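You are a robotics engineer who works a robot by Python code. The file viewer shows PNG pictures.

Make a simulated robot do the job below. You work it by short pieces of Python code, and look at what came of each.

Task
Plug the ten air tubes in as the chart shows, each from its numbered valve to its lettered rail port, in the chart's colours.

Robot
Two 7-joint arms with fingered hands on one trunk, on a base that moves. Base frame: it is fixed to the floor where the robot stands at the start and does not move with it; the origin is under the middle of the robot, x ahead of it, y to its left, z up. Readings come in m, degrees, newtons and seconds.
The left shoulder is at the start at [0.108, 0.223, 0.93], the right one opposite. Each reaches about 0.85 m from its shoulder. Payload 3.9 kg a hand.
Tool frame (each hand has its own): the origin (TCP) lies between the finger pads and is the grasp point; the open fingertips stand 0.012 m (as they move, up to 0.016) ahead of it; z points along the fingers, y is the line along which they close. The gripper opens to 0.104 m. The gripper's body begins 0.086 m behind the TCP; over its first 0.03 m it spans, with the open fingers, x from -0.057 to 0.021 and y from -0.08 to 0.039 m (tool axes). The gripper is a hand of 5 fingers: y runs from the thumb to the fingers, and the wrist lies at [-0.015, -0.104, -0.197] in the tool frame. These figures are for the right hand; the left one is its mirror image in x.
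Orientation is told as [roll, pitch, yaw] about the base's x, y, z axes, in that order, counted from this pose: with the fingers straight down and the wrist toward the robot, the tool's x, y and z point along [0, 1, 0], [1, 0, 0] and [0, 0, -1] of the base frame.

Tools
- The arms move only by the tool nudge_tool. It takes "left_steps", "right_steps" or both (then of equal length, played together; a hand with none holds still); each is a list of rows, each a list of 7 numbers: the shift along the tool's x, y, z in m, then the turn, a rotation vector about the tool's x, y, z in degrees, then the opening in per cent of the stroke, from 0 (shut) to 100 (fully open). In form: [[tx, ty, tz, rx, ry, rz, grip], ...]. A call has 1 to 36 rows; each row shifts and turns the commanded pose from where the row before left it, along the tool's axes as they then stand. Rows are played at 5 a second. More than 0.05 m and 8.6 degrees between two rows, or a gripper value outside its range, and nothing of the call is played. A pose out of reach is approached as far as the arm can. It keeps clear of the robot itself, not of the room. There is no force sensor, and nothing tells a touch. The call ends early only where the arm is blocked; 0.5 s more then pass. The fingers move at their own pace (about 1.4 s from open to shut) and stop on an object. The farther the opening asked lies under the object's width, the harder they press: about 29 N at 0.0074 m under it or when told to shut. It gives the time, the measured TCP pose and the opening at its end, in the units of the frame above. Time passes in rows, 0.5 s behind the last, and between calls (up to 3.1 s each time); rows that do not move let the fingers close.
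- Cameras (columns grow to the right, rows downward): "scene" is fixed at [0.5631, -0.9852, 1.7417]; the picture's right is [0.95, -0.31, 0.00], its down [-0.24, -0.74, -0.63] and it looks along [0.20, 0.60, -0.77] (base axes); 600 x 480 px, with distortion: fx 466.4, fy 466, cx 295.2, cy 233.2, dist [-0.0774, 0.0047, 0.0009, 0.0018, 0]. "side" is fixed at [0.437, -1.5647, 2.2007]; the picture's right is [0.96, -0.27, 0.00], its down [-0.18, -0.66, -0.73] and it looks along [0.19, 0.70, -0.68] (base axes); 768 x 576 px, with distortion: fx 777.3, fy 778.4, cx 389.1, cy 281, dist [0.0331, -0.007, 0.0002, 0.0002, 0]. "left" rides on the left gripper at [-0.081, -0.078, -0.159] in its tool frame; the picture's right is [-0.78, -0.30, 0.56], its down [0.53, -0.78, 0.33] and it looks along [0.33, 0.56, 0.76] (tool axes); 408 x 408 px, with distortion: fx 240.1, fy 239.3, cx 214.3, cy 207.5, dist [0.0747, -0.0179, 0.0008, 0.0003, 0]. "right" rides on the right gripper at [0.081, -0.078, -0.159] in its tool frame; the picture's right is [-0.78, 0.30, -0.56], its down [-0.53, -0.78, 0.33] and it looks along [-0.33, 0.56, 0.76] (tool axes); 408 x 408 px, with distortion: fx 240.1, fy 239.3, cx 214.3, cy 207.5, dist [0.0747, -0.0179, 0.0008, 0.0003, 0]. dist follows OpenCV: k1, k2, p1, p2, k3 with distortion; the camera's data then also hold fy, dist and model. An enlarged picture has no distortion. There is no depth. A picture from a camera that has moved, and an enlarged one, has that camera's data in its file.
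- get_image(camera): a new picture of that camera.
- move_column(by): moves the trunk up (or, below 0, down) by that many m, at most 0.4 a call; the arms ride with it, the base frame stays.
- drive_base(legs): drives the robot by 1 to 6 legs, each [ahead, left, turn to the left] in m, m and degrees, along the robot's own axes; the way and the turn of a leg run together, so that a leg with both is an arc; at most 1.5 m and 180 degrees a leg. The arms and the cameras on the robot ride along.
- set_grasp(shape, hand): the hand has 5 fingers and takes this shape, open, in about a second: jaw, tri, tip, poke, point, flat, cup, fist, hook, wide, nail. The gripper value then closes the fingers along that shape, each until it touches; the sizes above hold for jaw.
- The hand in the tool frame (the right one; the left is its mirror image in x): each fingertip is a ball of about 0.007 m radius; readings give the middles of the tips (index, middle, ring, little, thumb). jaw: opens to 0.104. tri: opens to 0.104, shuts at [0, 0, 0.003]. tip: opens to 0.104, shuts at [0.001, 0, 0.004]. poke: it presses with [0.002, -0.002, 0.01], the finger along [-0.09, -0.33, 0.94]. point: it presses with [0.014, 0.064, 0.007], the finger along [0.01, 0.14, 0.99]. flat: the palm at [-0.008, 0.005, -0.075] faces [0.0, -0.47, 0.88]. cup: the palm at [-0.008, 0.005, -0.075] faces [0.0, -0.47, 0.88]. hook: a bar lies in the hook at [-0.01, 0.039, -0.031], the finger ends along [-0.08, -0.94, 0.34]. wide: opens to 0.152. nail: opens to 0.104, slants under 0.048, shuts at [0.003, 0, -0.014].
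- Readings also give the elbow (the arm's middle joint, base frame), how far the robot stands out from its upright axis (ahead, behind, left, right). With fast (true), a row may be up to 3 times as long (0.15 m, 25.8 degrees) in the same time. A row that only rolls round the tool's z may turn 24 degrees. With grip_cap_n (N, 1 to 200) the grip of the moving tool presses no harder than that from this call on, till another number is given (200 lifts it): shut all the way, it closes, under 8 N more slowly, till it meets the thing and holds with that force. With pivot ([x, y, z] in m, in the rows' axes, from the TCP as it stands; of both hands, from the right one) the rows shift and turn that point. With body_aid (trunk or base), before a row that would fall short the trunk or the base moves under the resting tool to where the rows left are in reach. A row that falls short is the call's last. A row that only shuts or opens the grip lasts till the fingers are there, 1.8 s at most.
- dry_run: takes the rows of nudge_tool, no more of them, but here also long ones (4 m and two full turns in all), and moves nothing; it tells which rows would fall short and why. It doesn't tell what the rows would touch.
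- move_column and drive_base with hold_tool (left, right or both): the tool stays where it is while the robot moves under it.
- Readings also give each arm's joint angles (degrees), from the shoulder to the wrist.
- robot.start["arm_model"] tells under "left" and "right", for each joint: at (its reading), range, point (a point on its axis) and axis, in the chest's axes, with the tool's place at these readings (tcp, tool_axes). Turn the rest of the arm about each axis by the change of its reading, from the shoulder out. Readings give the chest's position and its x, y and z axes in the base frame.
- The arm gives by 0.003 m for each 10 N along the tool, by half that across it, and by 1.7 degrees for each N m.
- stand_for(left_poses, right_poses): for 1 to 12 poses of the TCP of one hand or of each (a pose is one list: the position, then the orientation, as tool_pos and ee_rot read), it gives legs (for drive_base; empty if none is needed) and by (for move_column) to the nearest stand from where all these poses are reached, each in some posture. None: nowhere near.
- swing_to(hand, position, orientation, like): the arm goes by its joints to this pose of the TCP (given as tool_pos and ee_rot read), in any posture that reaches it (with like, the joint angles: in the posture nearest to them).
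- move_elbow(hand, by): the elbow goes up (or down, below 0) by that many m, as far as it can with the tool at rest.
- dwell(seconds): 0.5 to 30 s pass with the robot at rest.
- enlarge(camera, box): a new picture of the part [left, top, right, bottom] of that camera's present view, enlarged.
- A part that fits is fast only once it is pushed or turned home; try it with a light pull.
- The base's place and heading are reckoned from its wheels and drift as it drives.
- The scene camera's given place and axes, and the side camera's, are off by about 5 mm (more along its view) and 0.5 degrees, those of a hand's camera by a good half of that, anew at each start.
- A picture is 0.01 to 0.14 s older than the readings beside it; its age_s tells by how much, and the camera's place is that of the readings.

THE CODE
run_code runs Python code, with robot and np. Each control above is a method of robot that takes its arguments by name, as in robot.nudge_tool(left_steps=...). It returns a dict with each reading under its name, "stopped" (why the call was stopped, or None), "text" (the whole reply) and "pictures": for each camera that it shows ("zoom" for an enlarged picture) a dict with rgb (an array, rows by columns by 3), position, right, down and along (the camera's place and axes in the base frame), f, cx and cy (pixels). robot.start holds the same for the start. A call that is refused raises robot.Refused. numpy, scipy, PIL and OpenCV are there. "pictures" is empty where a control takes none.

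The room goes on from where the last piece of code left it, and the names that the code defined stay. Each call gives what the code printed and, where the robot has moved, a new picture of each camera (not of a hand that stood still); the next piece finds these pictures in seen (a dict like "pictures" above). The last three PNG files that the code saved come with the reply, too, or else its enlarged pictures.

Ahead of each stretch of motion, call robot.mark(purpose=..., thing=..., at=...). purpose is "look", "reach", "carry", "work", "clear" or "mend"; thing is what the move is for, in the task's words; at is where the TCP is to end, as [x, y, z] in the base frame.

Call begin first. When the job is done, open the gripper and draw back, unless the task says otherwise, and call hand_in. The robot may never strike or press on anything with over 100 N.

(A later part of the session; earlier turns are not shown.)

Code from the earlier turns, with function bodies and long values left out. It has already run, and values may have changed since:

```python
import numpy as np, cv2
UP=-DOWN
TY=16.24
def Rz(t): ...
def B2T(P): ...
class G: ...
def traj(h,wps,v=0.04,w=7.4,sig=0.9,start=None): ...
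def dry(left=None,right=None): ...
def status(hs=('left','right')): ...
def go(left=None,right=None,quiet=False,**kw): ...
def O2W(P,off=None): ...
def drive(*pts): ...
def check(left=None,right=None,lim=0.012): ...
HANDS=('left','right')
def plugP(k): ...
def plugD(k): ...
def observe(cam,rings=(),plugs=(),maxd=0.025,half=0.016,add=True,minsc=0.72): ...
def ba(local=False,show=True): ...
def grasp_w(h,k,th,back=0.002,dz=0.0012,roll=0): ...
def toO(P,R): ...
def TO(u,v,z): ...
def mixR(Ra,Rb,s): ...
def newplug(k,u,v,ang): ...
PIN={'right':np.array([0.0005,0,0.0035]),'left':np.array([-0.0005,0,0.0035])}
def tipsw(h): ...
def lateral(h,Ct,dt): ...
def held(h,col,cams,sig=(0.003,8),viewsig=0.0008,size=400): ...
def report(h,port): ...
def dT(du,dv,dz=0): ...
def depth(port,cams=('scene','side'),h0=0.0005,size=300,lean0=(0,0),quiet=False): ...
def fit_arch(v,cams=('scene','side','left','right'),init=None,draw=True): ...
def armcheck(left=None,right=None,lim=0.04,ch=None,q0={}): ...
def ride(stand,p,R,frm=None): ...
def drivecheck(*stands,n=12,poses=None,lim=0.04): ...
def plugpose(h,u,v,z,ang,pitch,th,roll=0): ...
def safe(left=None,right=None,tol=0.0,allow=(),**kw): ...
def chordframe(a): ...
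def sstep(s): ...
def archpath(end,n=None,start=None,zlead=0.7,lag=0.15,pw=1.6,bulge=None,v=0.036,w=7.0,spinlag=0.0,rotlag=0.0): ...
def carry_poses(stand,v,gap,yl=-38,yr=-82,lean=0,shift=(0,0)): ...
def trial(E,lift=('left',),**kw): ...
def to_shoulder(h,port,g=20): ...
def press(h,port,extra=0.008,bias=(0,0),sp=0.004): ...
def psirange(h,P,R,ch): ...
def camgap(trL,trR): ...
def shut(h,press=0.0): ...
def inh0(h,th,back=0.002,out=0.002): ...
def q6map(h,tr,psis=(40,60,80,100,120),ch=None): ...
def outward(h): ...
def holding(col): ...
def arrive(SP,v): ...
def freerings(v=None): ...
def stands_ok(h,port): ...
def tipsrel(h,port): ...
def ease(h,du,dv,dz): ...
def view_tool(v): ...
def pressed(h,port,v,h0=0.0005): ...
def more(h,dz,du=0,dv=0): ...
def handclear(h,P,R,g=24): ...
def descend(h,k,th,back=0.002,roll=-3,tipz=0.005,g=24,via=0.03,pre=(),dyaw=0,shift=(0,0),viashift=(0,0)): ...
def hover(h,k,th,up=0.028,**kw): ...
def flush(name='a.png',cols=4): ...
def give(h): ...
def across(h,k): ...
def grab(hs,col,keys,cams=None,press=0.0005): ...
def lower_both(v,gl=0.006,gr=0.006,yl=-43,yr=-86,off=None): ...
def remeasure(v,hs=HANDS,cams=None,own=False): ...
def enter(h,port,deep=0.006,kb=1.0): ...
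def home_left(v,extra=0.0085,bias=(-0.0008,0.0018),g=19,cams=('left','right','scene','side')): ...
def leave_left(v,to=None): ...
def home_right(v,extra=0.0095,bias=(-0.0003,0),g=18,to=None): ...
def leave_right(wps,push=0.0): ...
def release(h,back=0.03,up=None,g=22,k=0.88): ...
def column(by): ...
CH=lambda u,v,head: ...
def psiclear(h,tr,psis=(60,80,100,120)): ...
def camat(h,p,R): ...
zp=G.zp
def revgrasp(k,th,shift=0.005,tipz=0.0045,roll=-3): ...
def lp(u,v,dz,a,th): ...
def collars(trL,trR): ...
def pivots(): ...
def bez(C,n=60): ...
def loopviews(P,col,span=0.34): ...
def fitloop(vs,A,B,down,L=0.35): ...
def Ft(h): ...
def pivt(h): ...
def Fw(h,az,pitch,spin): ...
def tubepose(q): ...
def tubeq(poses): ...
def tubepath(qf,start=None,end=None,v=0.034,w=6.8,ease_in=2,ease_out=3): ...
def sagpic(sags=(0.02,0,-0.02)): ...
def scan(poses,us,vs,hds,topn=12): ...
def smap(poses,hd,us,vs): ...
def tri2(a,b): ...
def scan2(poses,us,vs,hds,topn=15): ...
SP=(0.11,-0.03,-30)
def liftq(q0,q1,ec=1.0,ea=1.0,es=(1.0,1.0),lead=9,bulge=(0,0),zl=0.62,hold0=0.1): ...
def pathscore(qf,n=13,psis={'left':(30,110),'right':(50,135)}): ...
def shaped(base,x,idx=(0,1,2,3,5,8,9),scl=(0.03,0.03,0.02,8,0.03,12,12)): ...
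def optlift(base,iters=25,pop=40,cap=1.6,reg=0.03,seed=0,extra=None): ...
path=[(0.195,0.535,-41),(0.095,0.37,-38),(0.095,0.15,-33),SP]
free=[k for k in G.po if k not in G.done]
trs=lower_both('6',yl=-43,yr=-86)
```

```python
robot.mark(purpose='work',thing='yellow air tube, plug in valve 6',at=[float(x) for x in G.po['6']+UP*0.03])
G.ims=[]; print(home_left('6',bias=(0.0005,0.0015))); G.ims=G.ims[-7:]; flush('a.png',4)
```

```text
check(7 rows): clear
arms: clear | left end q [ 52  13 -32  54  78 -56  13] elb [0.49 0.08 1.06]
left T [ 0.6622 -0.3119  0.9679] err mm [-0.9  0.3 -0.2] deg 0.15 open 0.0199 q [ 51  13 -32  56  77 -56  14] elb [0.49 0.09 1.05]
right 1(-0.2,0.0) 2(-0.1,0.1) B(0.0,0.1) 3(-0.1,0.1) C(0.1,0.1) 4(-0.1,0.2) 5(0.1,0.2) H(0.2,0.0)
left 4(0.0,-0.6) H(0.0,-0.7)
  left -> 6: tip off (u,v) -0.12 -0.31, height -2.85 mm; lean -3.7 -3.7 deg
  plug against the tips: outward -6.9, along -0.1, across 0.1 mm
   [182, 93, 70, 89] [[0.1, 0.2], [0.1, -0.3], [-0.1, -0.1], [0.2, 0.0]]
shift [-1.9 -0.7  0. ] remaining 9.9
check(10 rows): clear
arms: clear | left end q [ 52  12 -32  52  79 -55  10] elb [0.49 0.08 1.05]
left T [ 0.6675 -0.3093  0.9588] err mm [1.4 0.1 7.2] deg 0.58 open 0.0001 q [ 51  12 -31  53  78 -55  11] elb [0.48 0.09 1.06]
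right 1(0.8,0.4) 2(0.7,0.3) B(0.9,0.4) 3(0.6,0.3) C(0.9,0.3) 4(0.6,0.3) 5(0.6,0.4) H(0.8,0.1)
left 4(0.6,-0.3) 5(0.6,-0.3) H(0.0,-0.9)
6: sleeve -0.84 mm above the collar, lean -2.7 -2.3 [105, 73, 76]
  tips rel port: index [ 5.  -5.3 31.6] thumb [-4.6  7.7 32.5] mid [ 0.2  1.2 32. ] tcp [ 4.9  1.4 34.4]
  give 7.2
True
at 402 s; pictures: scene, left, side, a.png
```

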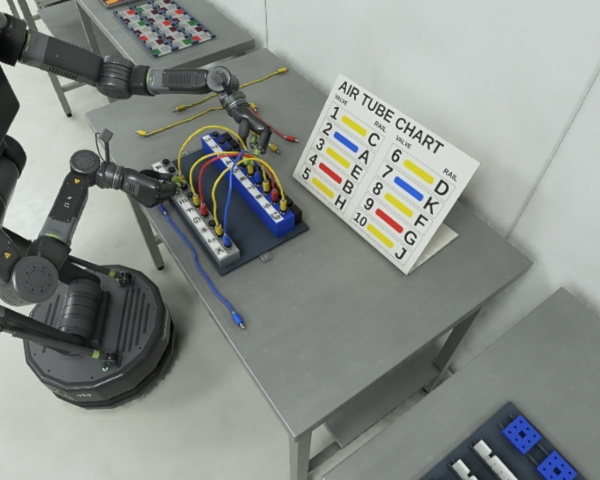

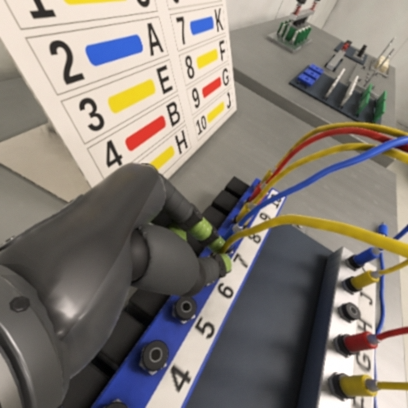

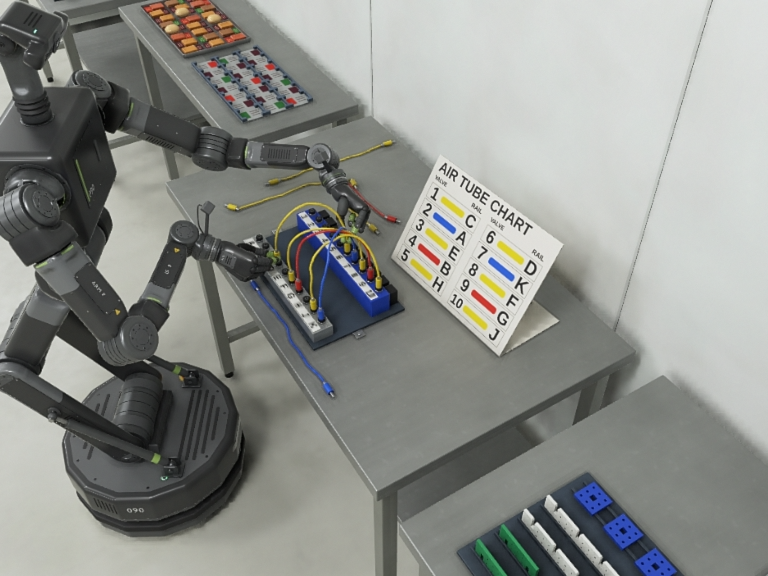

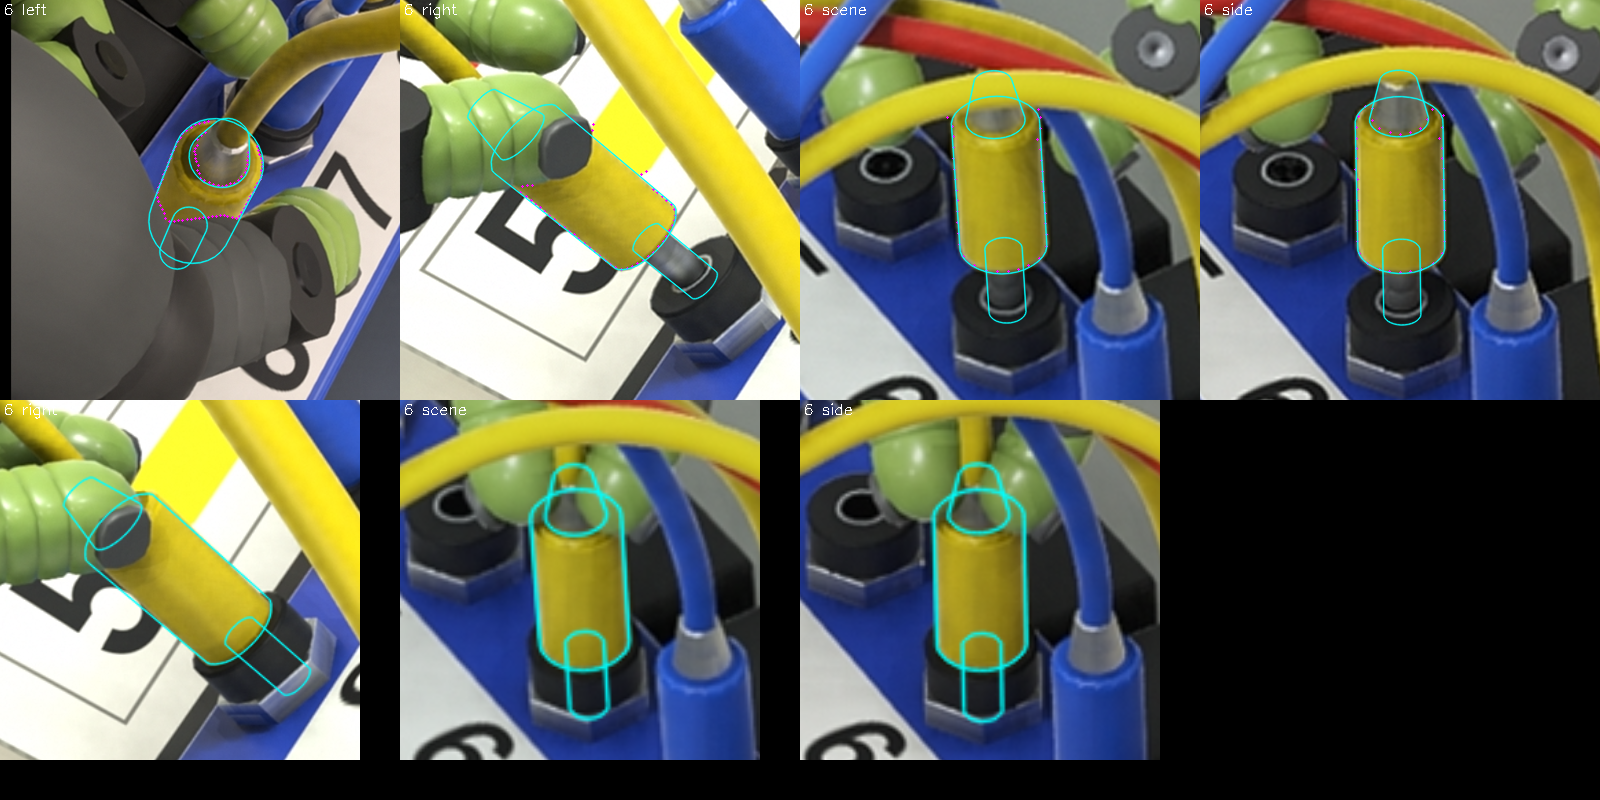

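```python
go(ease('left',-0.0014,0,0.0014)); G.ims=[]; r=pressed('left','6','6'); G.ims=G.ims[-3:]; flush('a.png',4)
```

```text
left T [ 0.6669 -0.3099  0.9594] err mm [ 2.3 -0.3  9.3] deg 0.75 open 0.0001 q [ 51  12 -31  54  78 -55  11] elb [0.49 0.09 1.05]
right 1(0.6,0.3) 2(0.5,0.3) B(0.7,0.4) 3(0.3,0.3) C(0.7,0.3) 4(0.3,0.3) 5(0.3,0.4) H(0.6,0.1)
left 4(0.8,-1.1) 5(0.9,-1.3) H(0.1,-2.7)
6: sleeve -0.97 mm above the collar, lean -1.1 -2.2 [110, 72, 76]
  tips rel port: index [ 4.1 -5.2 31.6] thumb [-5.5  7.9 32.5] mid [-0.7  1.4 32.1] tcp [ 3.9  1.6 34.4]
  give 9.3
at 403 s; pictures: scene, side, a.png
```

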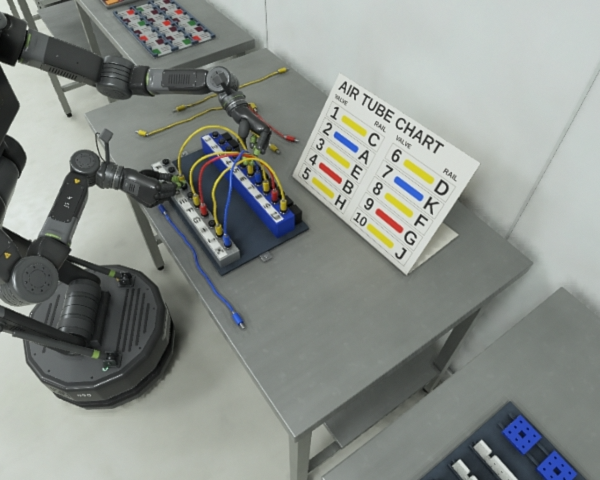

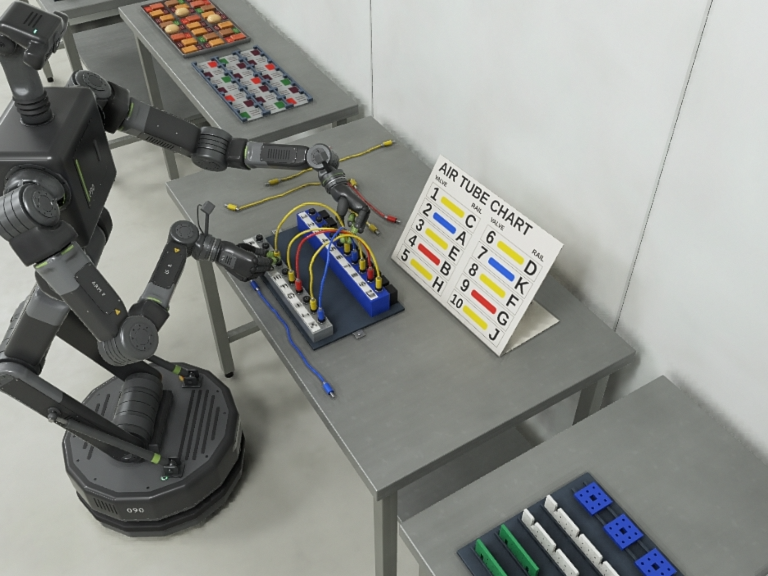

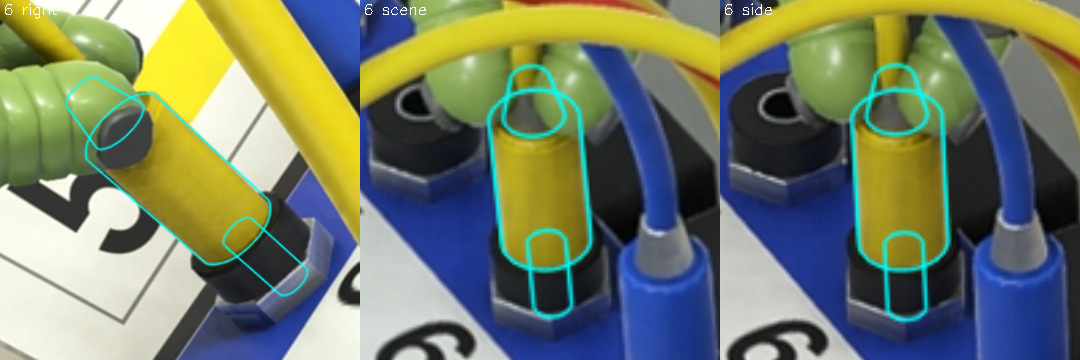

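```python
G.ims=[]; print(home_right('6')); G.ims=G.ims[-7:]; flush('a.png',4)
```

```text
check(12 rows): clear
arms: clear | left end q [ 60  22 -24  41  92 -90 -17] elb [0.52 0.12 1.1 ]
left T [ 0.6841 -0.1536  1.01  ] err mm [ 1.1  1.1 -0. ] deg 0.23 open 0.0261 q [ 59  23 -25  44  94 -89 -16] elb [0.52 0.14 1.1 ]
check(7 rows): clear
arms: clear | right end q [ 31  18 -74 113 -32 -90 150] elb [ 0.11 -0.38  0.97]
right T [ 0.5029 -0.2379  0.9443] err mm [-1.7 -1.2  0.4] deg 0.30 open 0.0191 q [ 31  18 -74 113 -32 -90 150] elb [ 0.11 -0.38  0.97]
left 1(0.1,-2.6) A(-1.0,-2.9) 3(0.2,-3.0) C(-1.0,-3.5) 5(0.3,-3.3) E(-0.8,-3.9) H(-0.7,-4.6)
right 1(-1.2,0.8) 2(-1.2,0.8) B(-1.6,0.7) 3(-1.3,0.7) C(-1.5,0.5) 4(-1.2,0.6) 5(-1.4,0.5) H(-1.5,0.1)
  right -> D: tip off (u,v) 0.04 0.04, height -5.97 mm; lean -1.6 1.8 deg
  plug against the tips: outward 0.0, along 2.0, across -0.1 mm
   [192, 154, 33, 34] [[0.3, 0.1], [-0.1, -0.2], [-0.1, -0.2], [0.1, -0.3]]
shift [-1.4  1.1  0. ] remaining 6.7
check(9 rows): clear
arms: clear | right end q [ 30  18 -74 111 -33 -89 152] elb [ 0.1  -0.38  0.97]
right T [ 0.5053 -0.2377  0.937 ] err mm [ 0.9 -0.2  8.9] deg 0.80 open 0.0002 q [ 30  18 -74 112 -34 -89 152] elb [ 0.11 -0.37  0.97]
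left 1(0.2,-1.6) A(-0.3,-1.7) 3(0.1,-1.6) C(-0.3,-1.7) 5(0.1,-1.7) E(-0.2,-2.0) H(-0.3,-2.2)
right 1(1.9,1.6) 2(2.0,1.4) B(1.3,1.0) 3(2.3,1.3) C(1.4,0.8) 4(2.3,1.1) 5(2.6,0.9) E(1.6,0.5) H(1.9,0.1)
D: sleeve 3.97 mm above the collar, lean -3.6 0.4 [118, 56, 56]
  tips rel port: index [ 6.8 -6.8 39.4] thumb [ 3.7  7.6 37.3] mid [ 5.3  0.4 38.3] tcp [-1.7 -0.7 34.5]
  give 8.9
True
at 412 s; pictures: scene, right, left, side, a.png
```

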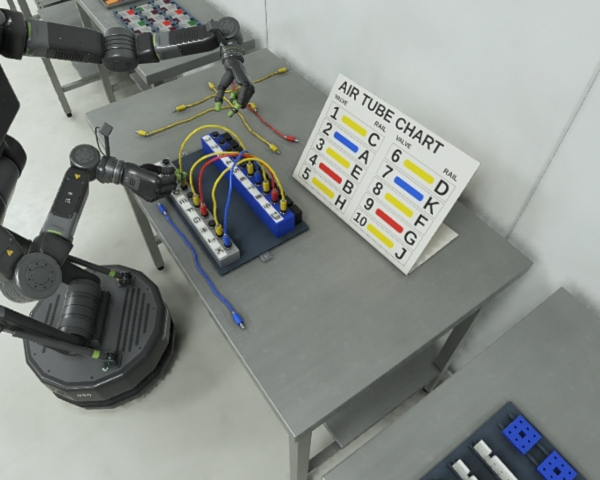

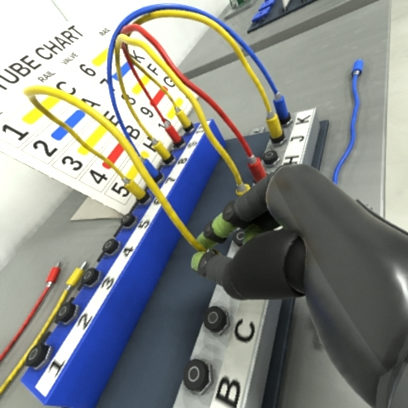

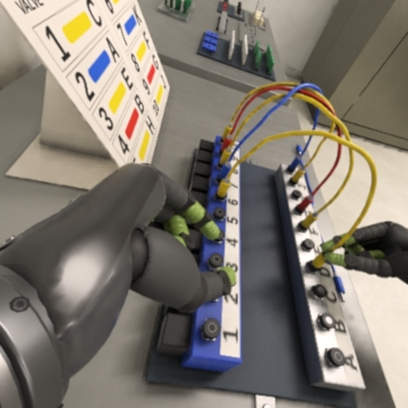

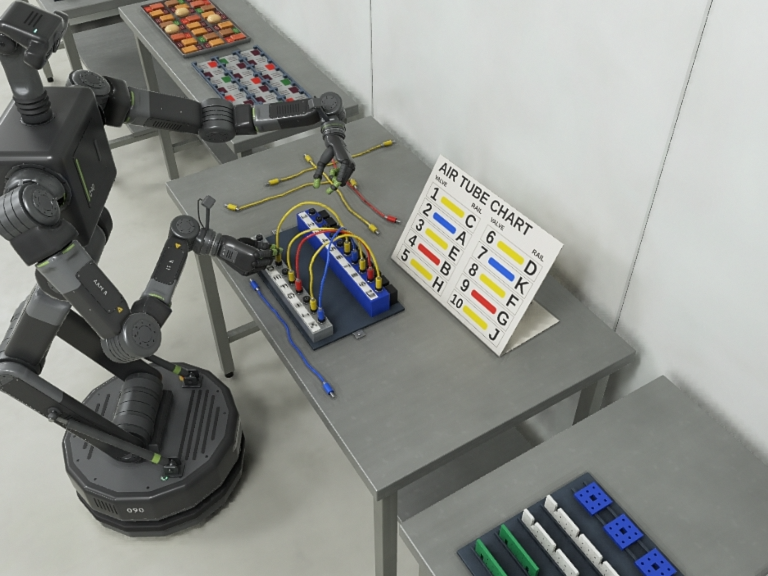

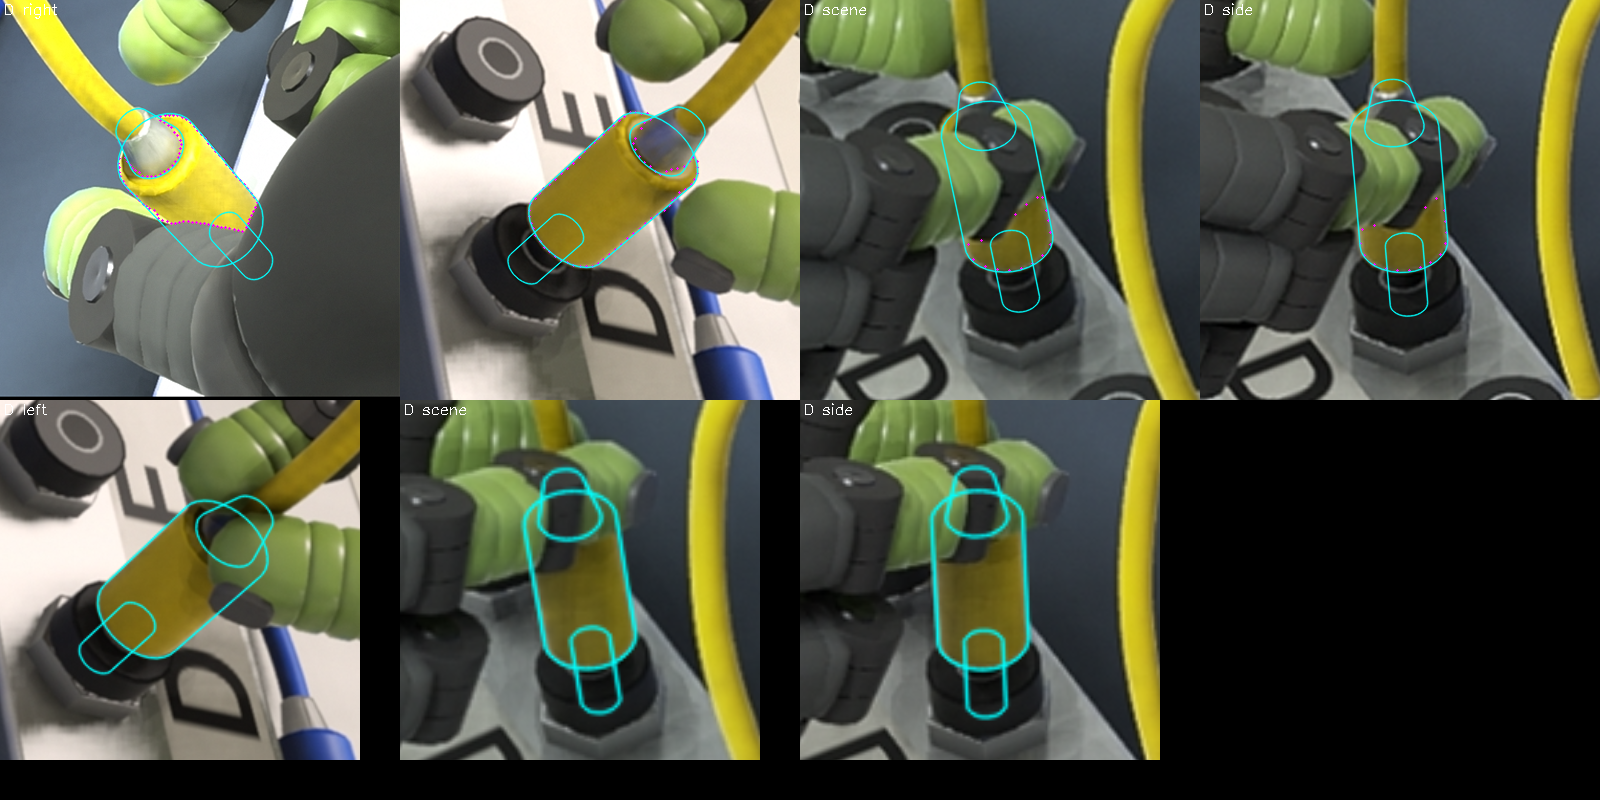

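```python
go(right=ease('right',-0.0035,0.001,0.0015)); G.ims=[]; r=pressed('right','D','6'); G.ims=G.ims[-3:]; flush('a.png',4)
```

```text
right T [ 0.5021 -0.2386  0.9338] err mm [ 1.7 -1.8  7.3] deg 0.52 open 0.0002 q [ 29  18 -74 112 -34 -89 152] elb [ 0.1  -0.37  0.97]
left 1(0.3,-0.4) A(-0.6,-0.9) 3(0.4,-0.6) C(-0.4,-1.2) 5(0.5,-0.9) E(-0.2,-1.6) H(-0.0,-2.1)
right 1(2.8,0.6) 2(2.9,0.2) B(1.4,-0.4) 3(3.1,-0.1) C(1.5,-0.8) 4(3.3,-0.5) 5(3.4,-0.8) E(1.9,-1.5) H(2.1,-2.4)
D: sleeve -0.70 mm above the collar, lean 0.1 -0.7 [129, 58, 61]
  tips rel port: index [ 4.4 -6.1 35.4] thumb [ 1.1  8.5 32.5] mid [ 2.7  1.2 34. ] tcp [-4.1  0.  30.6]
  give 7.3
at 413 s; pictures: scene, right, side, a.png
```

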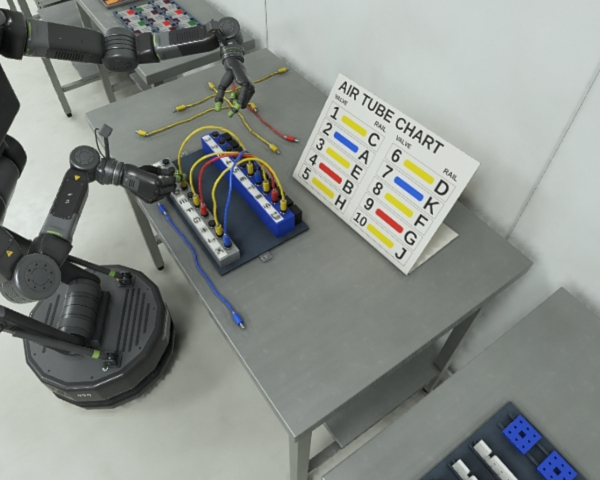

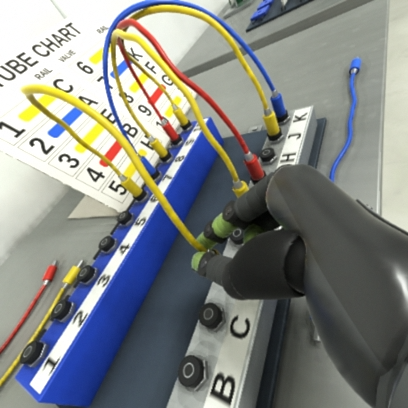

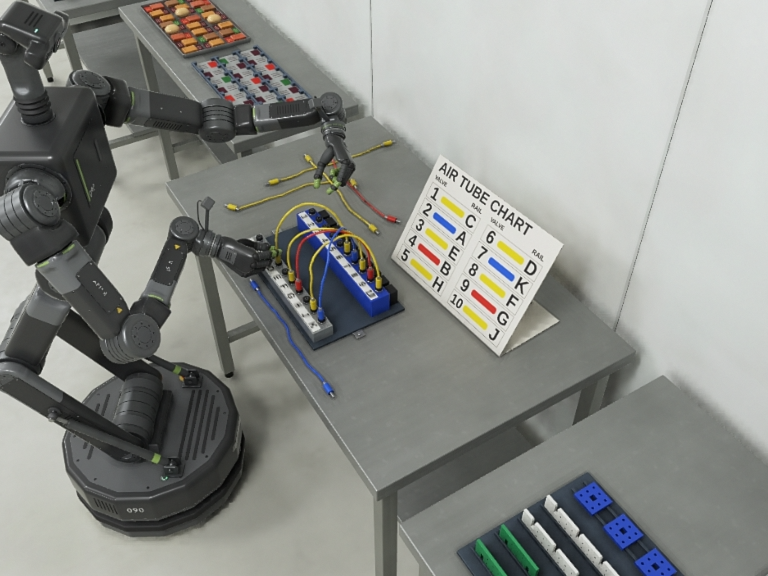

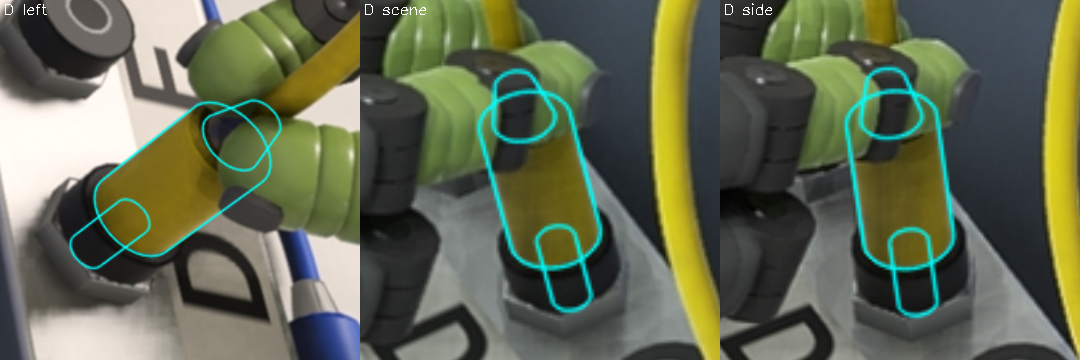

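```python
G.done.add('D'); G.ims=[]; fit_arch('6'); flush('a.png',4)
print(np.array([B2T(q) for q in G.arch['6'][::6]]).round(3))
G.ims=[]; newplug('Y5r5',0.796,-0.215,-88)
for cam in ('scene','side'): observe(cam,plugs=['Y5r5'],maxd=0.012)
ba(local=True,show=False); G.ims=[]; print(B2T(plugP('Y5r5')).round(4),np.degrees(G.PL['Y5r5'][2])-TY)
Pl=plugpose('left',0.798,0.167,zp,87,0,55,-3); Pr=plugpose('right',0.796,-0.215,zp,-88,0,64,-3)
for hd in (-20,-10,0,10):
  for u in (0.13,0.17,0.21):
    row=[]
    for v in (-0.02,0.03,0.08,0.13):
        if np.hypot(u-0.454,v-0.253)<0.33: row.append('leg'); continue
        ch=CH(u,v,hd); a=psirange('left',*Pl,ch); b=psirange('right',*Pr,ch); row.append('%.1f %.1f %s'%(a[0],b[0],b[1]))
    print(hd,u,' | '.join(row))
```

```text
arch 6 top [ 0.585 -0.284  1.073] len 0.342
[[ 0.657 -0.327  0.957]
 [ 0.653 -0.324  0.991]
 [ 0.643 -0.316  1.024]
 [ 0.625 -0.305  1.053]
 [ 0.6   -0.292  1.071]
 [ 0.569 -0.277  1.071]
 [ 0.541 -0.264  1.056]
 [ 0.52  -0.256  1.029]
 [ 0.508 -0.252  0.997]
 [ 0.503 -0.251  0.963]]
scene Y5r5(1.1,-2.5,1.8deg) rim 0.74
side Y5r5(1.1,-2.6,1.6deg) rim 0.71
[ 0.7963 -0.2176  0.8575] -86.82272440501536
-20 0.13 2.7 -9.0 None | 2.6 -9.0 None | 2.5 -9.0 None | 2.5 -9.0 None
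-20 0.17 2.4 0.7 (25, 135) | 2.2 1.1 (5, 135) | 2.1 1.4 (-10, 135) | leg
-20 0.21 2.0 0.9 (5, 135) | 2.0 1.1 (-5, 135) | leg | leg
-10 0.13 2.9 1.1 (-5, 135) | 2.8 1.3 (-20, 135) | 2.2 1.6 (-35, 140) | 1.5 1.6 (-135, 140)
-10 0.17 2.6 0.9 (-10, 135) | 2.5 1.1 (-14, 135) | 2.4 1.4 (-25, 135) | leg
-10 0.21 2.3 0.9 (-10, 135) | 2.2 1.0 (-14, 135) | leg | leg
0 0.13 2.1 0.9 (-25, 135) | 1.6 1.3 (-35, 135) | 0.8 1.7 (-135, 135) | -9.0 1.9 (-135, 135)
0 0.17 2.6 0.9 (-20, 135) | 2.1 1.1 (-25, 135) | 1.5 1.4 (-35, 135) | leg
0 0.21 2.6 1.0 (-20, 135) | 2.3 1.0 (-25, 135) | leg | leg
10 0.13 -9.0 1.2 (-35, 135) | -9.0 1.5 (-135, 135) | -9.0 1.5 (-135, 135) | -9.0 1.6 (-135, 135)
10 0.17 1.6 1.0 (-25, 135) | 1.0 1.0 (-35, 130) | 0.2 1.1 (-135, 130) | leg
10 0.21 2.0 0.9 (-25, 130) | 1.5 0.9 (-29, 130) | leg | leg
at 413 s; pictures: a.png
```

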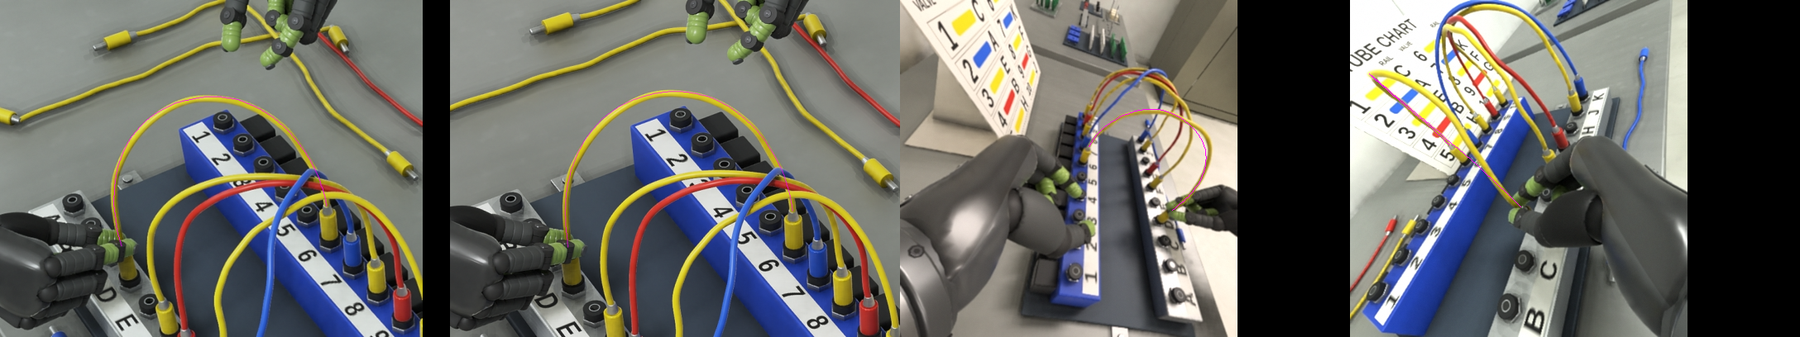

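```python
ST=(0.135,0.10,-10)
p,R=G.cmd['right']
trR=leave_right([(TO(0.455,-0.235,0.975),R,22)])
print([B2T(O2W(t[0])).round(3).tolist() for t in trR])
robot.mark(purpose='clear',thing='yellow air tube',at=[float(x) for x in O2W(trR[-1][0])])
safe(right=trR,allow=('ports','arches'))
G.ims=[]; depth('D',('left','right','scene','side')); depth('6',('right','scene','side')); flush('a.png',4)
drivecheck(ST); print([B2T(O2W(ride(ST,*G.cmd[h])[0])).round(3) for h in HANDS])
```

```text
[[0.497, -0.25, 0.928], [0.497, -0.25, 0.932], [0.497, -0.25, 0.933], [0.497, -0.25, 0.933], [0.495, -0.25, 0.933], [0.487, -0.251, 0.936], [0.474, -0.249, 0.945], [0.462, -0.243, 0.96], [0.456, -0.237, 0.972], [0.455, -0.235, 0.975]]
check(10 rows): right ports itip -3.9mm@0; right ports idip 6.5mm@0; right arches itip 1.7mm@2; right arches idip 10.3mm@0
arms: clear | right end q [ 30  19 -76 124 -34 -99 147] elb [ 0.09 -0.38  0.97]
right T [ 0.4597 -0.2238  0.9742] err mm [ 1.  -0.8 -0.8] deg 0.22 open 0.0234 q [ 24  18 -71 124 -38 -96 142] elb [ 0.09 -0.36  0.96]
D: sleeve -0.25 mm above the collar, lean 1.4 -1.1 [159, 173, 86, 90]
6: sleeve -0.77 mm above the collar, lean -1.5 -2.0 [130, 91, 91]
drive: right arches 31@0.08
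[array([0.719, 0.168, 1.01 ]), array([0.532, 0.028, 0.975])]
at 416 s; pictures: scene, right, side, a.png
```

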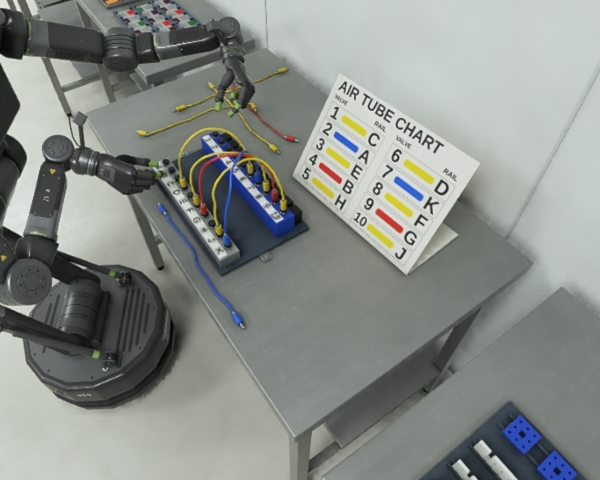

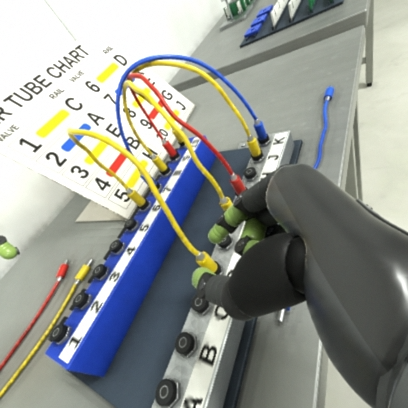

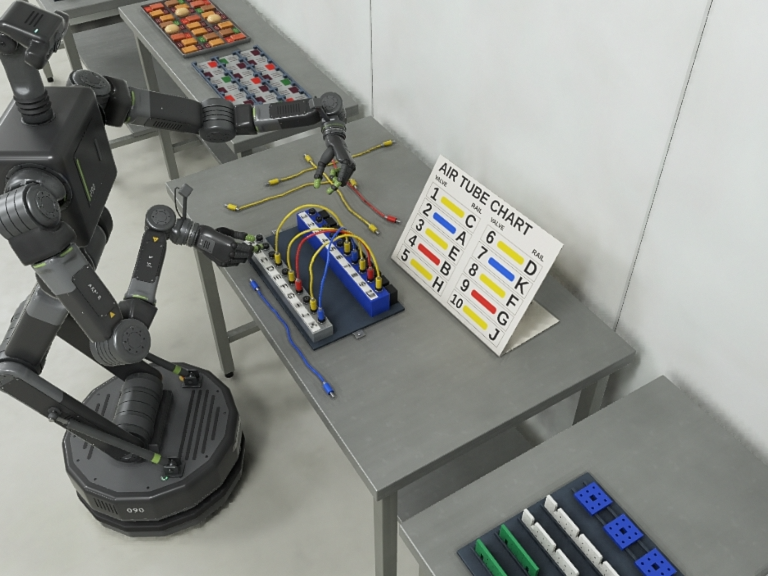

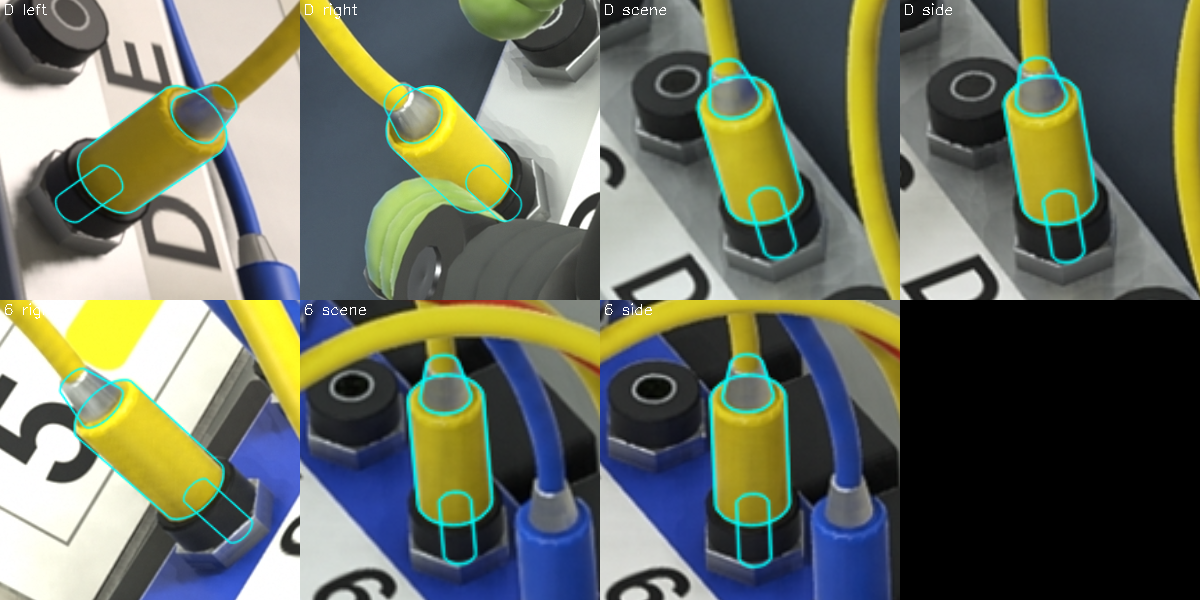

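```python
robot.mark(purpose='reach',thing='yellow air tube for valve 5 to rail port H',at=[float(x) for x in plugP('Y5r5')])
drive(ST); G.ims=[]
for h in HANDS: observe(h,rings=freerings(),plugs=['Y5l5','Y5r5'],half=0.016,maxd=0.015)
ba(local=True); G.ims=[]
def to_hover(kl,kr,thl=55,thr=64,up=0.045,dl=0,dr=0,midL=(0,0,0),midR=(0,0,0),fl=0.5,fr=0.5):
    out=[]
    for h,k,th,dy,mid,f in (('left',kl,thl,dl,midL,fl),('right',kr,thr,dr,midR,fr)):
        P,R=grasp_w(h,k,th,back=0.001,dz=up,roll=-3); R2=Rz(np.radians(dy))@R; P=P+R@PIN[h]-R2@PIN[h]; P,R=toO(P,R2); p,R0=G.cmd[h]
        m=(p+P)/2; m[2]=max(p[2],P[2])-0.005
        out.append(traj(h,[(m+dT(*mid),mixR(R0,R,f),24),(P+UP*0.025,mixR(R0,R,0.93),24),(P,R,24,0.022)],sig=1.0))
    return out
trs=to_hover('Y5l5','Y5r5',midR=(0.03,0.02,0.02),midL=(0.03,0.02,0))
print([len(t) for t in trs]); camgap(*trs); check(*trs); armcheck(*trs); psiclear('right',trs[1],(40,60,80,100)); q6map('left',trs[0],(40,60,80)); o=dry(*trs)
```

```text
base [ 0.13   0.106 -8.64 ] None
left 1(1.4,-5.1) A(0.9,-6.1) 2(1.6,-5.3) B(0.9,-6.2) 3(1.6,-5.5) C(0.9,-6.4) 4(1.6,-5.7) 5(1.7,-5.9) E(0.9,-7.0) H(1.1,-7.9) Y5l5 none Y5r5(1.3,-2.0,-0.3deg) rim 0.81
right 1(-0.4,-1.9) A(0.2,-1.5) 2(-0.4,-1.9) B(0.0,-1.4) 3(-0.6,-1.7) C(-0.1,-1.2) 4(-1.0,-1.4) 5(-0.9,-1.4) Y5l5(0.3,-2.6,2.4deg) rim 0.50 Y5r5(-2.0,-0.5,-2.5deg) rim 0.46
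off [ -2. -13.] -0.94 rms 0.29
 nz left [-0.6  0.5  0. ] [-0.01 -0.06  0.19]
 nz right [ 0.4 -0.4 -0.2] [ 0.06 -0.13 -0.03]
[17, 19]
[214, 215, 217, 221, 227, 221, 189, 155, 120, 89, 64, 46, 35, 36, 41, 40, 33, 29, 28]
check(19 rows): both hands cam/cam 28.7mm@18
arms: both arms 29@18; right arches 36@15 | left end q [ 63   5 -66  49   4 -83  41] elb [0.47 0.28 1.1 ] | right end q [ 67  14 -69  46  25 -55  23] elb [ 0.39 -0.23  1.12]
40 [126, 127, 128, 126, 122, 119, 116, 113, 99, 87, 73, 61, 50, 42, 38, 38, 40, 42, 42]
60 [126, 129, 134, 138, 132, 121, 110, 99, 90, 79, 67, 56, 47, 39, 35, 34, 36, 37, 37]
80 [97, 101, 111, 118, 122, 117, 111, 106, 98, 88, 77, 67, 57, 49, 43, 40, 40, 40, 40]
100 [108, 111, 120, 130, 135, 133, 131, 125, 118, 109, 96, 84, 74, 65, 59, 54, 51, 50, 50]
40   99/ -87   90/ -83   74/ -81   58/ -81   40/ -82   21/ -83    2/ -84  -10/ -83  -13/ -82
60  118/ -80  108/ -75   91/ -71   74/ -71   55/ -74   35/ -78   18/ -82    7/ -83    4/ -83
80  137/ -74  127/ -68  110/ -62   90/ -61   69/ -64   50/ -70   34/ -78   23/ -81   21/ -81
dry(19 rows): every row is in reach
left fingertips at the last pose, as now bent (base frame): [[0.732, 0.404, 0.904], [0.712, 0.376, 0.949], [0.706, 0.383, 0.965], [0.702, 0.387, 0.977], [0.692, 0.393, 0.902]]
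right fingertips at the last pose, as now bent (base frame): [[0.842, 0.039, 0.904], [0.813, 0.043, 0.952], [0.813, 0.032, 0.967], [0.814, 0.024, 0.978], [0.806, 0.026, 0.903]]
at 418 s; pictures: scene, right, left, side, 3769_zoom.png, 3770_zoom.png, 3771_zoom.png
```

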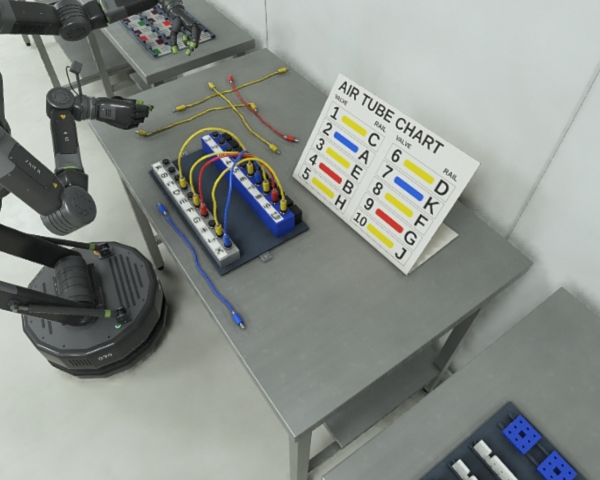

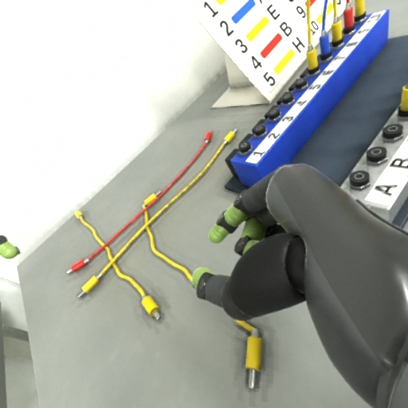

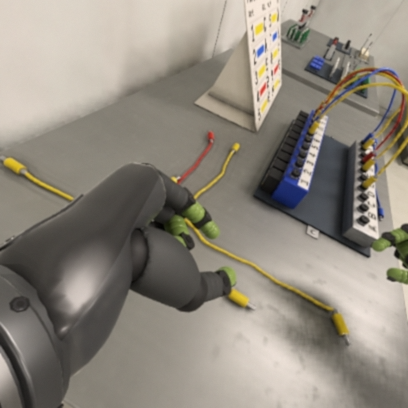

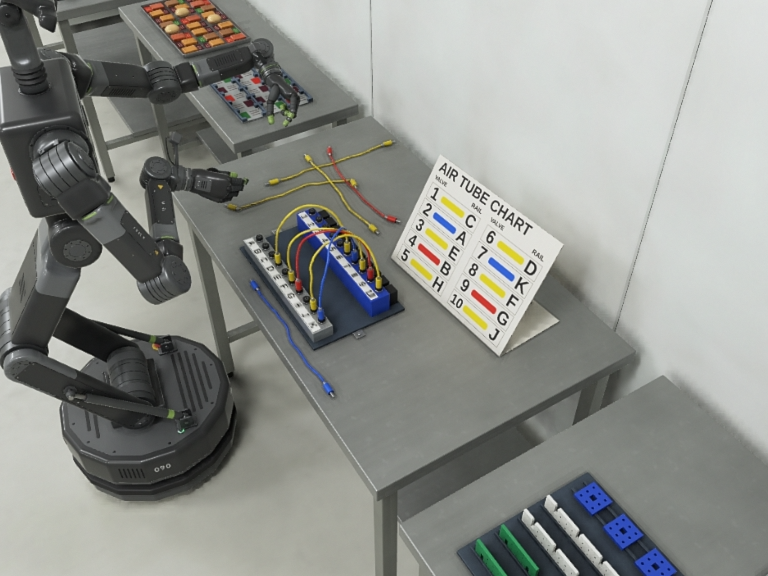

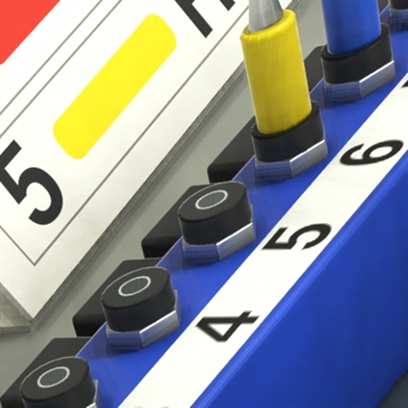

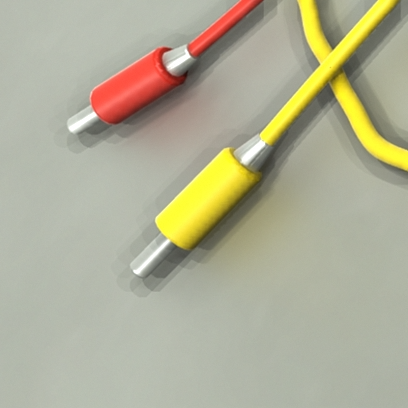

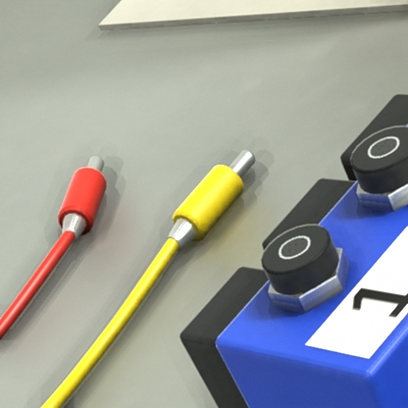

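```python
safe(*trs,grip_cap_n=8); G.ims=[]
observe('left',plugs=['Y5l5'],maxd=0.012); observe('right',rings=freerings(),plugs=['Y5r5'],half=0.01,maxd=0.012); ba(local=True); G.ims=G.ims[:1]+G.ims[-1:]; flush('a.png',4)
for k in ('Y5l5','Y5r5'): print(k,B2T(plugP(k)).round(4),round(np.degrees(G.PL[k][2])-TY,1))
```

```text
check(19 rows): both hands cam/cam 28.7mm@18
arms: both arms 29@18; right arches 36@15 | left end q [ 63   5 -66  49   4 -83  41] elb [0.47 0.28 1.1 ] | right end q [ 67  14 -69  46  25 -55  23] elb [ 0.39 -0.23  1.12]
left T [0.796  0.1815 0.9062] err mm [0.1 0.4 0.5] deg 0.47 open 0.0248 q [ 64   7 -70  52   8 -84  43] elb [0.47 0.3  1.1 ]
right T [ 0.8001 -0.1967  0.905 ] err mm [-0.7  1.7 -0.8] deg 0.29 open 0.0251 q [ 70  16 -79  49  30 -55  29] elb [ 0.4  -0.23  1.14]
left Y5l5(-0.6,-1.7,-1.0deg) rim 0.76
right Y5r5(-1.3,0.9,-0.2deg) rim 0.77
off [ -1.6 -13. ] -0.93 rms 0.27
 nz left [-0.4  0.5  0. ] [-0.01 -0.05  0.2 ]
 nz right [ 0.5 -0.3 -0.4] [ 0.06 -0.11 -0.03]
 nz left [-0.5  0.1  0.2] [-0.01 -0.04  0.  ]
 nz right [0.5 0.  0.2] [-0.    0.04 -0.  ]
Y5l5 [0.7982 0.1681 0.8575] 87.4
Y5r5 [ 0.7965 -0.2159  0.8575] -87.3
at 423 s; pictures: scene, right, left, side, a.png
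```

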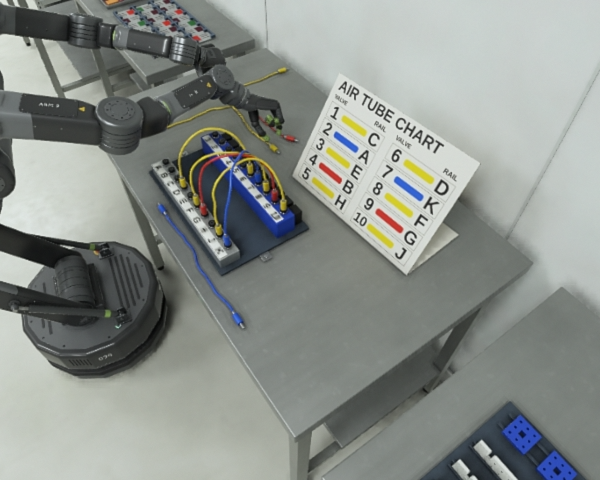

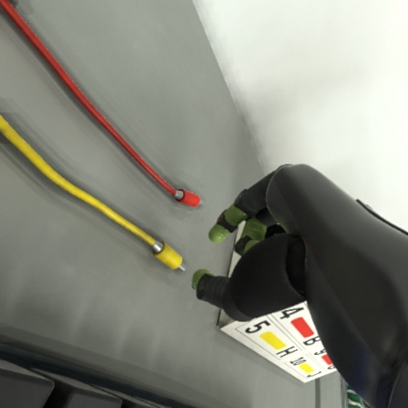

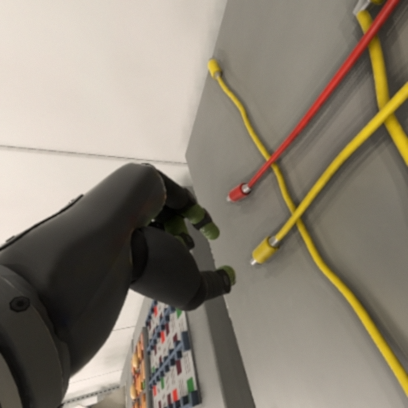

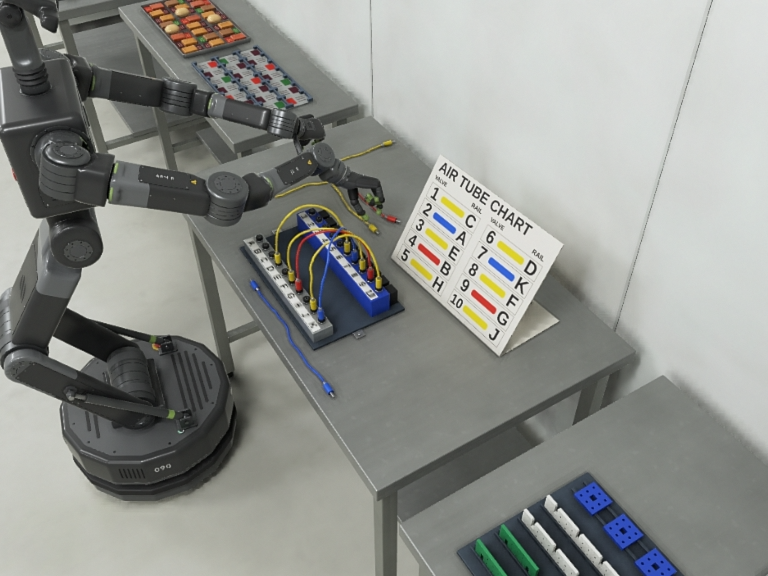

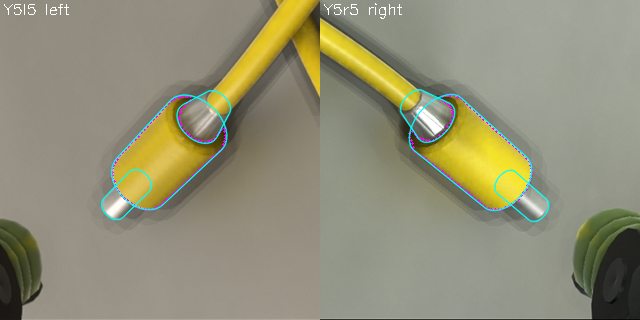

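```python
def pick2(kl,kr,col,thl=55,thr=64,dl=0,dr=0,g=24,sl=(0,0),sr=(0,0),tz=(0.004,0.004),via=0.02,cams=None):
    trL,PL_=descend('left',kl,thl,g=g,via=via,dyaw=dl,back=0.001,tipz=tz[0],shift=sl)
    trR,PR_=descend('right',kr,thr,g=g,via=via,dyaw=dr,back=0.001,tipz=tz[1],shift=sr)
    camgap(trL,trR); safe(trL,trR,grip_cap_n=8); G.ims=[]; good=True; rows={}
    for h,k in (('left',kl),('right',kr)):
        al=[round(float((t-plugP(k))@plugD(k))*1000,1) for t in tipsw(h)]; tz_=[round(float(t[2]-G.zt)*1000,1) for t in tipsw(h)]; gv=give(h); ac=across(h,k)
        print(h,'along',al,'tips',tz_,'give %.1f across %.1f'%(gv*1000,ac*1000)); good&=abs(np.mean(al))<5 and abs(ac)<0.004 and max(tz_)<11.5 and gv<0.0068
        p,R=G.cmd[h]; s=R[:,1]*ac*0.5-UP*np.clip(0.0032-gv,0,0.002); rows[h]=[(p+s*0.6,R,0),(p+s,R,0),(p+s,R,0),(p+s,R,0)]
    if not good: print('NOT CLOSED'); return False
    go(**rows,grip_cap_n=8)
    for h in HANDS: held(h,col,(cams or {}).get(h,(h,'scene','side')),sig=(0.002,4)); lateral(h,*G.inh[h])
    return True
print(pick2('Y5l5','Y5r5','Y',dl=1,dr=-1,cams={'left':('left',)})); flush('a.png',4)
```

```text
[28, 28, 28, 28, 28]
check(5 rows): both hands cam/cam 28.5mm@1; left table ttip -4.3mm@4; right table ttip -2.8mm@4; left table idip 7.3mm@4; right table idip 9.7mm@4
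arms: right arches 32@4; both arms 29@1 | left end q [ 61   4 -71  44   6 -77  46] elb [0.47 0.27 1.09] | right end q [ 68  11 -80  38  28 -48  30] elb [ 0.4  -0.22  1.12]
left T [0.7942 0.1799 0.862 ] err mm [-0.7 -0.5  5.3] deg 0.46 open 0.0246 q [ 62   5 -73  45   8 -77  46] elb [0.47 0.29 1.09]
right T [ 0.8001 -0.198   0.8626] err mm [-0.2  1.8  4.4] deg 0.50 open 0.0242 q [ 67  12 -79  40  27 -49  30] elb [ 0.4  -0.21  1.12]
left along [-1.5, 0.8] tips [9.0, 8.9] give 5.3 across 1.4
right along [0.6, 0.6] tips [9.8, 9.6] give 4.4 across -0.4
left T [0.7963 0.1778 0.861 ] err mm [ 1.3 -2.1  4.4] deg 0.73 open 0.0061 q [ 62   5 -73  45   7 -77  47] elb [0.46 0.29 1.09]
right T [ 0.8018 -0.1978  0.8622] err mm [1.5 2.5 4. ] deg 0.65 open 0.009 q [ 67  12 -79  40  27 -49  30] elb [ 0.4  -0.21  1.12]
left in hand [-0.9 -0.1  3.6] theta 54.7 side -2.1 dirT [-0.001  1.    -0.01 ] sd [0.9 1.6 1.  1.8 1.3] shift [[0.2, 0.1]] [150]
  plug against the tips: outward 0.6, along -1.3, across 0.6 mm
right in hand [-0.9 -1.3  5.6] theta 63.4 side 1.5 dirT [ 0.066 -0.998 -0.004] sd [0.5 0.7 0.6 1.  0.8] shift [[-0.2, 0.5], [0.1, -0.6], [0.2, -0.5]] [157, 52, 57]
  plug against the tips: outward 1.7, along 1.5, across -0.7 mm
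True
at 427 s; pictures: scene, right, left, side, a.png
```

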